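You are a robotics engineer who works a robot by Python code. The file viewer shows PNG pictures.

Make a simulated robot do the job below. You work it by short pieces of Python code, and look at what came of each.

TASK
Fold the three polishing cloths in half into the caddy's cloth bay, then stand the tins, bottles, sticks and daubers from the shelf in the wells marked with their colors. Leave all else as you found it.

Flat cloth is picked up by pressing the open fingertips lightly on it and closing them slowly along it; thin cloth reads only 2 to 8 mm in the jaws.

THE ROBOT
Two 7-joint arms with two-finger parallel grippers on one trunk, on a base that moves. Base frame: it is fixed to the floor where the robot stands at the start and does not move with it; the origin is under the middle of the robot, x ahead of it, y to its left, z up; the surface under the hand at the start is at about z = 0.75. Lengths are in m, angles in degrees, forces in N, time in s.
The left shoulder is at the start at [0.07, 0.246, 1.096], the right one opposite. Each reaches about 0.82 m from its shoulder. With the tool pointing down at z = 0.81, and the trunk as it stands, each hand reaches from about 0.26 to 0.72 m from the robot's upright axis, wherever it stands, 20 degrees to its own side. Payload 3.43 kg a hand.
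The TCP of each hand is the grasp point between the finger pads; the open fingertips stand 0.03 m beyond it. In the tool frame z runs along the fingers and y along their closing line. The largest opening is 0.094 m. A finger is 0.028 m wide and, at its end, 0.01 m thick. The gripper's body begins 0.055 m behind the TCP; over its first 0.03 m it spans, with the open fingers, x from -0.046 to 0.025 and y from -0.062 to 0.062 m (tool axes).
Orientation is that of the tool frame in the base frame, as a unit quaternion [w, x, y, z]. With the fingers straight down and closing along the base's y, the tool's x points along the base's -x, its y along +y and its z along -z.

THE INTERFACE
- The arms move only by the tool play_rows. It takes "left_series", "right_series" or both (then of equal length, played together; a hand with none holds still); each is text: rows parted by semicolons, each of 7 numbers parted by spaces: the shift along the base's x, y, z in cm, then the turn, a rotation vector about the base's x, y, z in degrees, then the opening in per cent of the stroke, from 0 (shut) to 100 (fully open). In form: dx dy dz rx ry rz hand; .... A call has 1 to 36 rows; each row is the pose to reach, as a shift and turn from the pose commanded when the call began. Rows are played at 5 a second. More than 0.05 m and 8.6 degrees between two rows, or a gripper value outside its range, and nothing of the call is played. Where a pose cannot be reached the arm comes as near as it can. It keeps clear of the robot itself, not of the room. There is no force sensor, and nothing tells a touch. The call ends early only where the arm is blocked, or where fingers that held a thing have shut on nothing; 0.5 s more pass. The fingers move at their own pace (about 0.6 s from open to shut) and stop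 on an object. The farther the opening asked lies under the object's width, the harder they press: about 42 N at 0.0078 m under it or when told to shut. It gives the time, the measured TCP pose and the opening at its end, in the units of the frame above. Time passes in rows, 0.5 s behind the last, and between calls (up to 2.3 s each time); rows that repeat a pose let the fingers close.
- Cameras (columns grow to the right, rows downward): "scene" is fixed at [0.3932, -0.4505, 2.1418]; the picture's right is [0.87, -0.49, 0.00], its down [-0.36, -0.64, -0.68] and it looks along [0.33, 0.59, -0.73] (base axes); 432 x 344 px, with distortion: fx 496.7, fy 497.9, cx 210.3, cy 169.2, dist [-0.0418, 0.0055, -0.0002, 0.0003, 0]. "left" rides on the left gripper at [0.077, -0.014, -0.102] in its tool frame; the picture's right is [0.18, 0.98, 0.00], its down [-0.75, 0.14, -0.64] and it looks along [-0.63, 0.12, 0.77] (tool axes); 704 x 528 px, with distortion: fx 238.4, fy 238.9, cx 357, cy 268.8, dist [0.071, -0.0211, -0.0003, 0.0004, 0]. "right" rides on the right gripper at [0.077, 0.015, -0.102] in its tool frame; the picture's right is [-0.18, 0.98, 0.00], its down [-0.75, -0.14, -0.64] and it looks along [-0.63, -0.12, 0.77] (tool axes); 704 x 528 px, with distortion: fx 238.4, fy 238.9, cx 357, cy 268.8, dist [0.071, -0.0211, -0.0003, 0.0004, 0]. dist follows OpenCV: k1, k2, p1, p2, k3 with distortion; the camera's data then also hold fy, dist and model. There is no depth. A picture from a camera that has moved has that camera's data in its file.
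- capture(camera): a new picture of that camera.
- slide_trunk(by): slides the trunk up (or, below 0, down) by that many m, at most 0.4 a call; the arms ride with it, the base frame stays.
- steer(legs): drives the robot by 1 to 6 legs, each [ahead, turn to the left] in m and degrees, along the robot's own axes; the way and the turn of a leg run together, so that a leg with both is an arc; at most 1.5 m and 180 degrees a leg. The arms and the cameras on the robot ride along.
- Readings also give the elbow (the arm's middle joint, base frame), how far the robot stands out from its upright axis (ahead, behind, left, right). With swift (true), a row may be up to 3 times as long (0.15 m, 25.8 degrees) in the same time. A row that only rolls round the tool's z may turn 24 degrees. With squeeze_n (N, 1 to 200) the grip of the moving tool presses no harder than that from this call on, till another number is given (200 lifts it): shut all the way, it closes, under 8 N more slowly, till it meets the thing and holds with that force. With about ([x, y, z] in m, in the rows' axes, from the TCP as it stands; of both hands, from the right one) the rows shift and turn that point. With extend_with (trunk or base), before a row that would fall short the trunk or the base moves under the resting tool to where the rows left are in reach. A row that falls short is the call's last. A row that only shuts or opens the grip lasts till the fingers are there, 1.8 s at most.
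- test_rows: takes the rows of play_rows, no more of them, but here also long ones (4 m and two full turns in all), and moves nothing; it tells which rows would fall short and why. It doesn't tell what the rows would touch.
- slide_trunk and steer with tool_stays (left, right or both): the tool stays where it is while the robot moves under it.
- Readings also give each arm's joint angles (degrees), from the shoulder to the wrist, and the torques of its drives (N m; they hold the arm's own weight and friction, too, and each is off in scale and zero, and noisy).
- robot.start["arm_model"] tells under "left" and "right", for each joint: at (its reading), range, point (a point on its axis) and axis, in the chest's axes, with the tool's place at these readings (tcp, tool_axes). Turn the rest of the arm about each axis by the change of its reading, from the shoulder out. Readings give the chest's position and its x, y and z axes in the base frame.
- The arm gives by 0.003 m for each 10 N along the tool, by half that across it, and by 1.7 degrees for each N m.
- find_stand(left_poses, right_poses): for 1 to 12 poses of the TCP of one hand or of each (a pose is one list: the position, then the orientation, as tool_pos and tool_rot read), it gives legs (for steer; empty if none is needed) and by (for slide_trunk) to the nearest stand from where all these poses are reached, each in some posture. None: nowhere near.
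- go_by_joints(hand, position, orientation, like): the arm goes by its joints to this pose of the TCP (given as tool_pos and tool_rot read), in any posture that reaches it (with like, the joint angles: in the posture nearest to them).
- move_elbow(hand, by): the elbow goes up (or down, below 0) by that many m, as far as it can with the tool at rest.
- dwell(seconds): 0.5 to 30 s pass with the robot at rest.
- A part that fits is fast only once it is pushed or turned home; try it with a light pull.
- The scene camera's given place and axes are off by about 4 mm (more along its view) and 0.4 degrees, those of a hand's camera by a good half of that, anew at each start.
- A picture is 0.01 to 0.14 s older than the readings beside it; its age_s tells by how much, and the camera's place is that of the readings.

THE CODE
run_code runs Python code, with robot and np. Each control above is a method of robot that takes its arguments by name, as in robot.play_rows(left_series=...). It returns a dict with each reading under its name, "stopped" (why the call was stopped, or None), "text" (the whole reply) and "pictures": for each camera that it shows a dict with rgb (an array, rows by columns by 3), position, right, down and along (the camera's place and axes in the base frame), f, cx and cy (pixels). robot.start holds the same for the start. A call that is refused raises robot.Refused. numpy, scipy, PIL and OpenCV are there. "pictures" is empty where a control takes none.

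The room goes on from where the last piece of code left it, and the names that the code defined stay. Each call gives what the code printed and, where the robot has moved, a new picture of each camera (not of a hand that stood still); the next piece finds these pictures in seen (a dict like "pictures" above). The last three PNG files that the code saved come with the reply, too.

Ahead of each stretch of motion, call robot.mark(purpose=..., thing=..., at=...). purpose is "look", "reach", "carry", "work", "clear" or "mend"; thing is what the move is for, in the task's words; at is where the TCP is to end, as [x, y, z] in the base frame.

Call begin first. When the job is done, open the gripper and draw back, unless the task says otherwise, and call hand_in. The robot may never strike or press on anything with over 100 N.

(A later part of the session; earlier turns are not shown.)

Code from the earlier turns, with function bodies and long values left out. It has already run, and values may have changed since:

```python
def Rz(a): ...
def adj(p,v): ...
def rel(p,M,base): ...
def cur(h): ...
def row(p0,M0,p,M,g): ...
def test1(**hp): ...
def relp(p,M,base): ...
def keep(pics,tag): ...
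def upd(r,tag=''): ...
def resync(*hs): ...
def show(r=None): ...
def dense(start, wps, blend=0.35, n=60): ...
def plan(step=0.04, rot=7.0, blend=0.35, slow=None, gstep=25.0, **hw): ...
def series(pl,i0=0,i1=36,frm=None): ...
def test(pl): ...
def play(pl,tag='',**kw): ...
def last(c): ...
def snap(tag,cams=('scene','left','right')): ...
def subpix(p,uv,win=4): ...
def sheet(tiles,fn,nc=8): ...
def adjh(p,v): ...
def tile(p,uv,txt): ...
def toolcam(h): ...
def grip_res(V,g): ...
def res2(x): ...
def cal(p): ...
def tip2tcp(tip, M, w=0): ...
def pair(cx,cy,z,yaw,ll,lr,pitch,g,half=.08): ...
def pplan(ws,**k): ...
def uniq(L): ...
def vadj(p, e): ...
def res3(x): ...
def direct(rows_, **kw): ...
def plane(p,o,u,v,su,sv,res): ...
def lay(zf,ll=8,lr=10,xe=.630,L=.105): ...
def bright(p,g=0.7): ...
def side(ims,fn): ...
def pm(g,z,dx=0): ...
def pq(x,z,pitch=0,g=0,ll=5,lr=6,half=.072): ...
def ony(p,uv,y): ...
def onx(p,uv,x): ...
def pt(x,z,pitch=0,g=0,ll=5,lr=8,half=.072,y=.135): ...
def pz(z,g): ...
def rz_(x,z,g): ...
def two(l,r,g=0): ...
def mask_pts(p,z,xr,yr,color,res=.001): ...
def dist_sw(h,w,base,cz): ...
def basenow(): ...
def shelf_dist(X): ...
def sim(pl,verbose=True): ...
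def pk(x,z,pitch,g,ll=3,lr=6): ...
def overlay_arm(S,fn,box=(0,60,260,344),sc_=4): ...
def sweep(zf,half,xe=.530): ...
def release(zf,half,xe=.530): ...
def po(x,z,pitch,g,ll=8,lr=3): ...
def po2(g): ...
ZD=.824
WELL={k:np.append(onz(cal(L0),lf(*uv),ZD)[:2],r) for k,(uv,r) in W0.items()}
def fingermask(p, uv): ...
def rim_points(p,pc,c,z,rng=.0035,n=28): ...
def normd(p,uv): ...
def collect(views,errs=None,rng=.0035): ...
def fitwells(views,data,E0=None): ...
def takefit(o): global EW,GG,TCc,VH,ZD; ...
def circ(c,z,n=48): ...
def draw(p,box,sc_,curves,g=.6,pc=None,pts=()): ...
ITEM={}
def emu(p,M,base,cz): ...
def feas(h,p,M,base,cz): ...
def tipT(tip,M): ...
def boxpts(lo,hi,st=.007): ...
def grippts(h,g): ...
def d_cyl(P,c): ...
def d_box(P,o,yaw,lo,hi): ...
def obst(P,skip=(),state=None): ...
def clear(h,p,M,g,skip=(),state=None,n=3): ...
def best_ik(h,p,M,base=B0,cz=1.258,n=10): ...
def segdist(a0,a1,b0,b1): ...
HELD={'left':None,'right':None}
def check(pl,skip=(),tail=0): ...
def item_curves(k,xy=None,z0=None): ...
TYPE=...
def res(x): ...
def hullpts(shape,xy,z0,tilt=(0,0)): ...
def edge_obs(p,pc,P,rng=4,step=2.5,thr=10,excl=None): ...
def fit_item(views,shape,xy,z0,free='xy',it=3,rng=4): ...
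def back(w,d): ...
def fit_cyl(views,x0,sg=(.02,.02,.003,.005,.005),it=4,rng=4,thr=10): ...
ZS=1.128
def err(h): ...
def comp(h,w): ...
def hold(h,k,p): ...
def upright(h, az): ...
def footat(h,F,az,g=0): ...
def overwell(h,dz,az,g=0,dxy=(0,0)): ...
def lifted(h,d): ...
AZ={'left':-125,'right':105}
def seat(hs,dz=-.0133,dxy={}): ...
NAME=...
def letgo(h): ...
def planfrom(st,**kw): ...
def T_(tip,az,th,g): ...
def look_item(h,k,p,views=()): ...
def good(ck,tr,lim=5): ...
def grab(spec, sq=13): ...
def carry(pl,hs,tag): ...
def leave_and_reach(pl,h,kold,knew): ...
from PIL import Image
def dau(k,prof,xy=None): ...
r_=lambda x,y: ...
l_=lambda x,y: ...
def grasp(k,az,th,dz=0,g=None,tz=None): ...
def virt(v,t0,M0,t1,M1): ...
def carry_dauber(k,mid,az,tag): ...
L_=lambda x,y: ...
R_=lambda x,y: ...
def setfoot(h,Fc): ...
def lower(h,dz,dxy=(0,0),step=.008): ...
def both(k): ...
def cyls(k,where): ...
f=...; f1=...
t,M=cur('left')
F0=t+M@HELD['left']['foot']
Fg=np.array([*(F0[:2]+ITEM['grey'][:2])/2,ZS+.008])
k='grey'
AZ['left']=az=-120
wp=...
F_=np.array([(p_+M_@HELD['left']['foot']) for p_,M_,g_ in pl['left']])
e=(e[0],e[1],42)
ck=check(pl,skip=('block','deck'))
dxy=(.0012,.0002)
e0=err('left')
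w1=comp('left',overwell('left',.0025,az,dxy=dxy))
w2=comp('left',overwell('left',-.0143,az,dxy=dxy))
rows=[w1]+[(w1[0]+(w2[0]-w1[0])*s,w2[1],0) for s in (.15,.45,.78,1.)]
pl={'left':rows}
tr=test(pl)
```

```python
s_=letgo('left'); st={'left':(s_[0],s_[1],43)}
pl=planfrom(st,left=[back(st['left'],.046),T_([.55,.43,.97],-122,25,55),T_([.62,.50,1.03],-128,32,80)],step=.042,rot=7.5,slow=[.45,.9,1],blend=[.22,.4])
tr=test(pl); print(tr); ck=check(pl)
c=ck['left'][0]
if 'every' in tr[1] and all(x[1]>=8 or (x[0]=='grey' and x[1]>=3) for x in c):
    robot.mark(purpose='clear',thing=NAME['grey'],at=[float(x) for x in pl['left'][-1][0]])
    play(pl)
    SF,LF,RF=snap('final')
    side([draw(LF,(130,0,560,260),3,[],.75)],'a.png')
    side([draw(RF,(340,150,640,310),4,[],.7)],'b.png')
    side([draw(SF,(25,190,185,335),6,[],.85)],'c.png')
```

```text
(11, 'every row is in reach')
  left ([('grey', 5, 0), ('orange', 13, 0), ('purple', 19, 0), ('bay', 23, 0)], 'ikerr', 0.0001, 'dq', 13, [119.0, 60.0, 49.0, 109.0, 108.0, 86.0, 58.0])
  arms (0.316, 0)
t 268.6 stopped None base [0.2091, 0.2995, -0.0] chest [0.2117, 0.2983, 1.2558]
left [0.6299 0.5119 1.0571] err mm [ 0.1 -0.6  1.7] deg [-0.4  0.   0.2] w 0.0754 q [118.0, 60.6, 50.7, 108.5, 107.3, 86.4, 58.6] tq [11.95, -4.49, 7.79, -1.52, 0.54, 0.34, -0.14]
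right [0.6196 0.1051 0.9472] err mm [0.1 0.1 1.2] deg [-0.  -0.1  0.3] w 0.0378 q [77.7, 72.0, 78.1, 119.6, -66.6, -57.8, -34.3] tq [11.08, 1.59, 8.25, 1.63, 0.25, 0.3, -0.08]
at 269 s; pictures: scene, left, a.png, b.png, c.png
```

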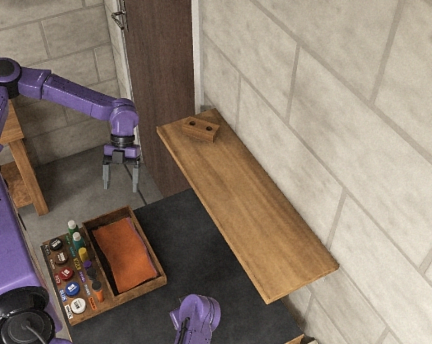

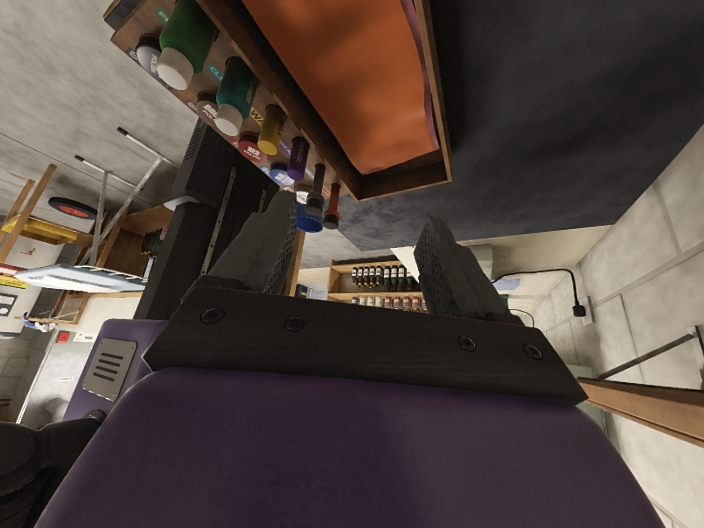

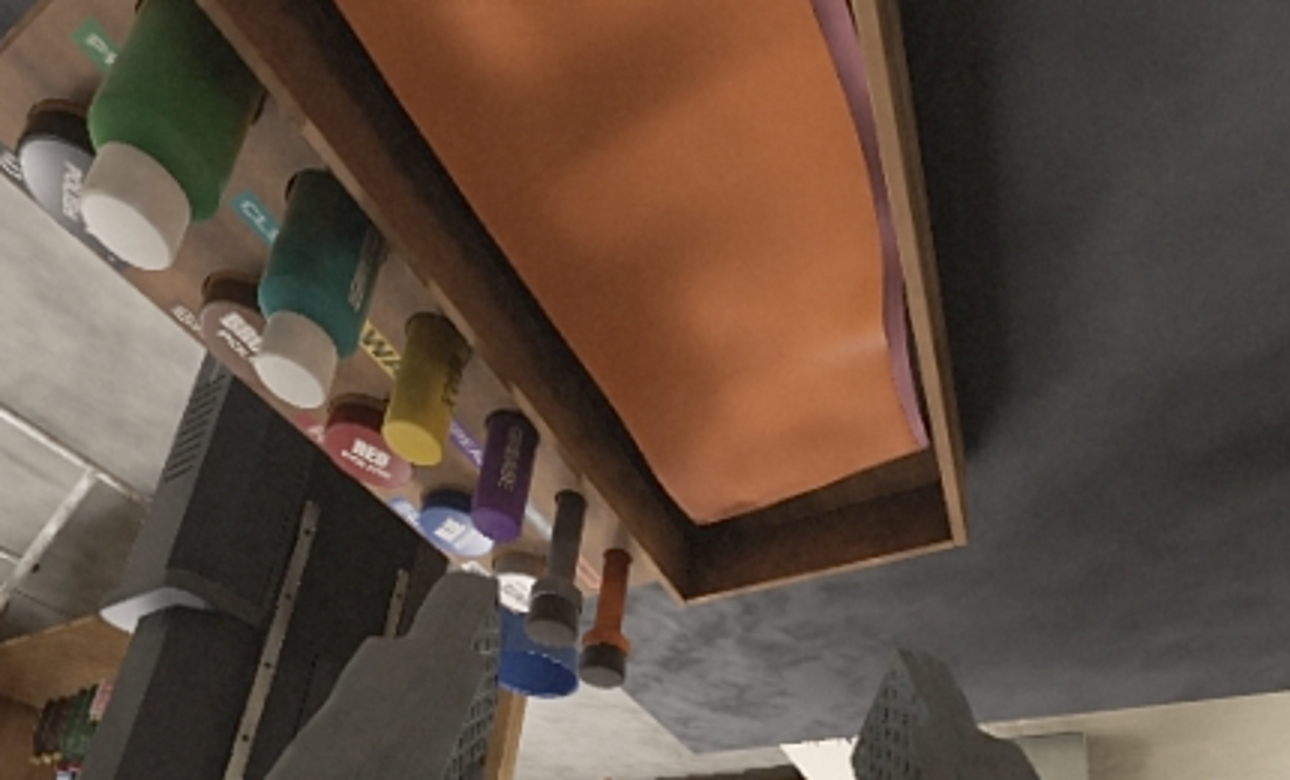

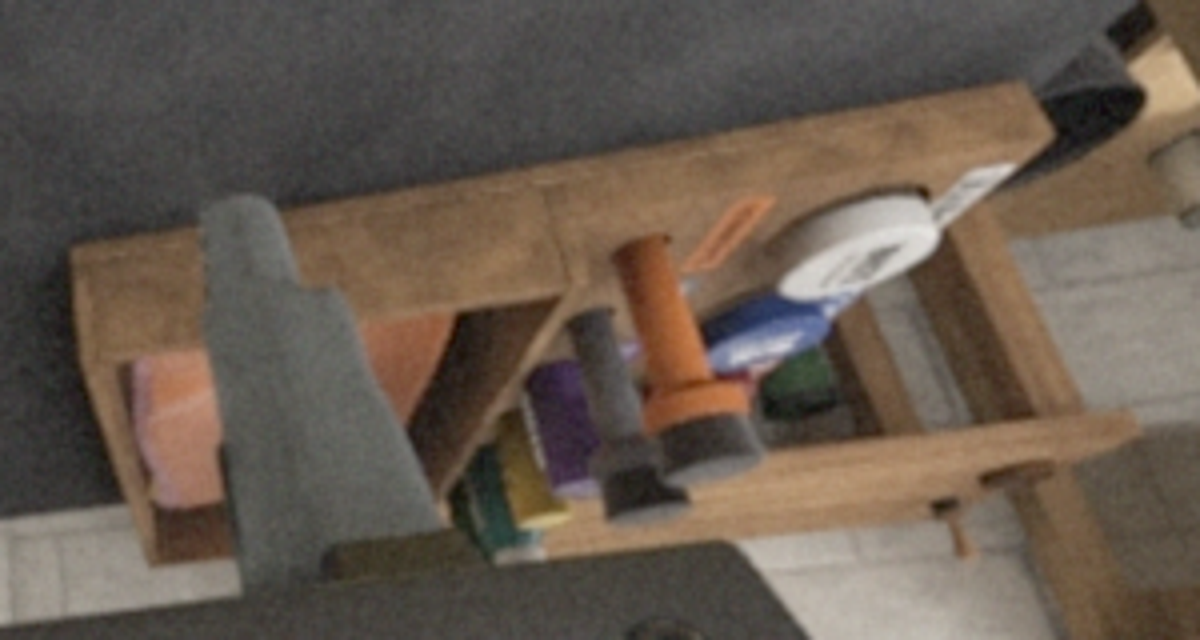

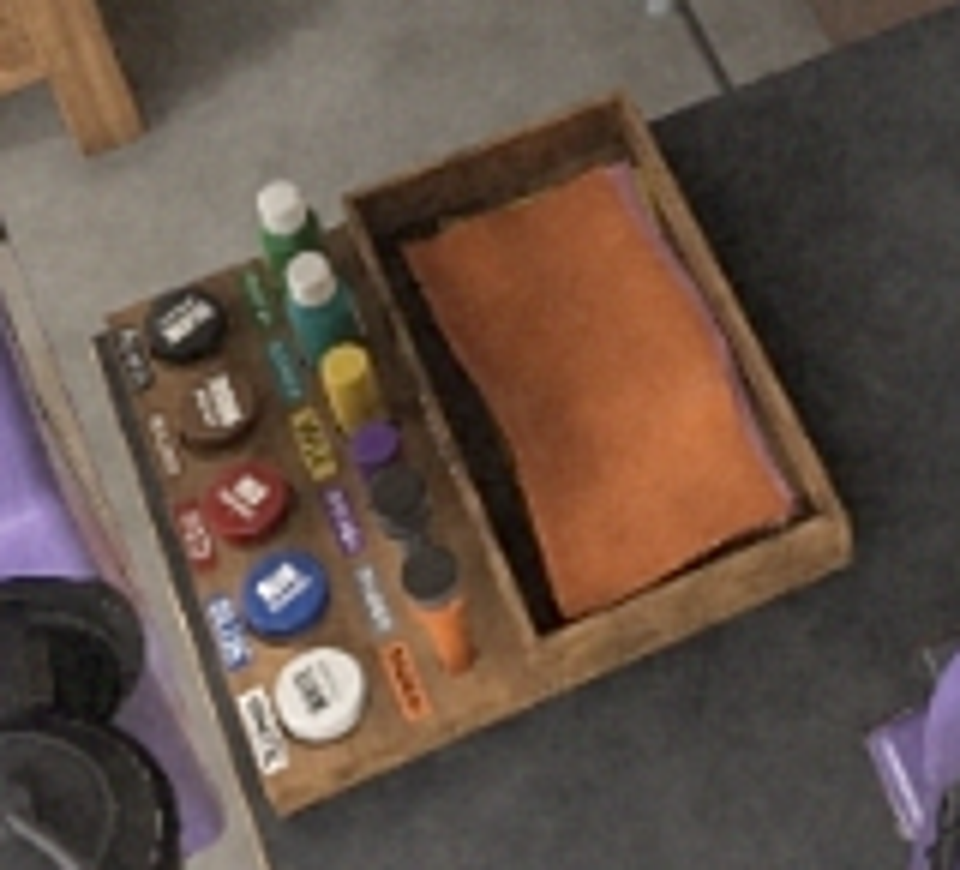

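```python
cv=[]
for k in ITEM:
    c=cyls(k,'well')[-1]; cv.append((circ((c[0],c[1],c[4] if TYPE[k]!='tin' else .0205),c[3],24),'cyan'))
side([draw(LF,(120,10,370,240),5,cv,.75)],'a.png')
a=Image.fromarray(robot.start['pictures']['scene']['rgb']).resize((864,688),Image.BICUBIC); b=Image.fromarray(SF['rgb']).resize((864,688),Image.BICUBIC)
side([a,b],'b.png')
```

```text
at 269 s; pictures: a.png, b.png
```

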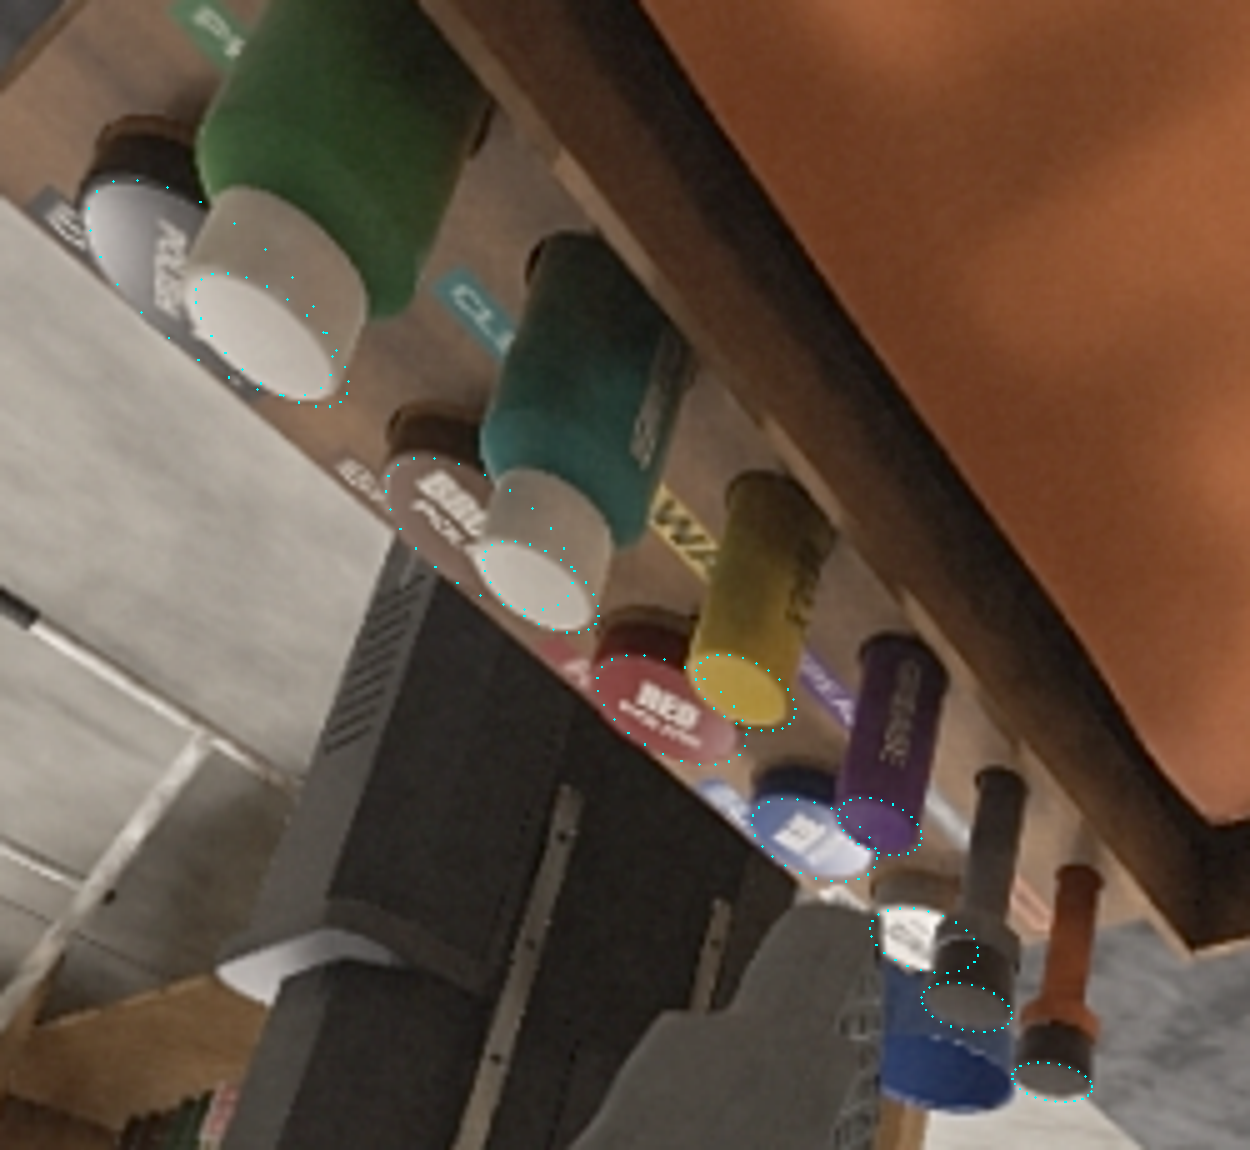

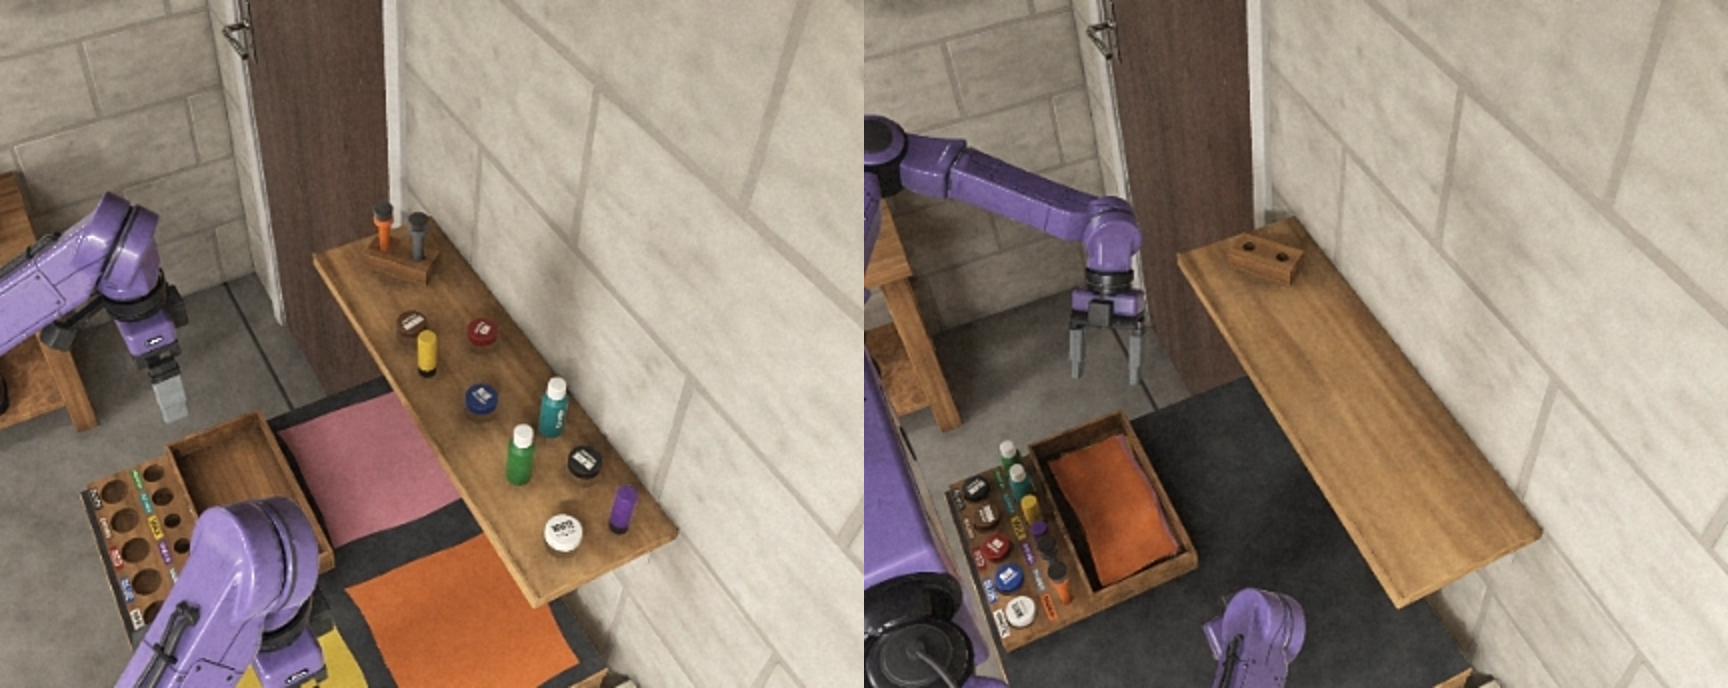

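Request:
hand_in()

```text
Handed in.
```

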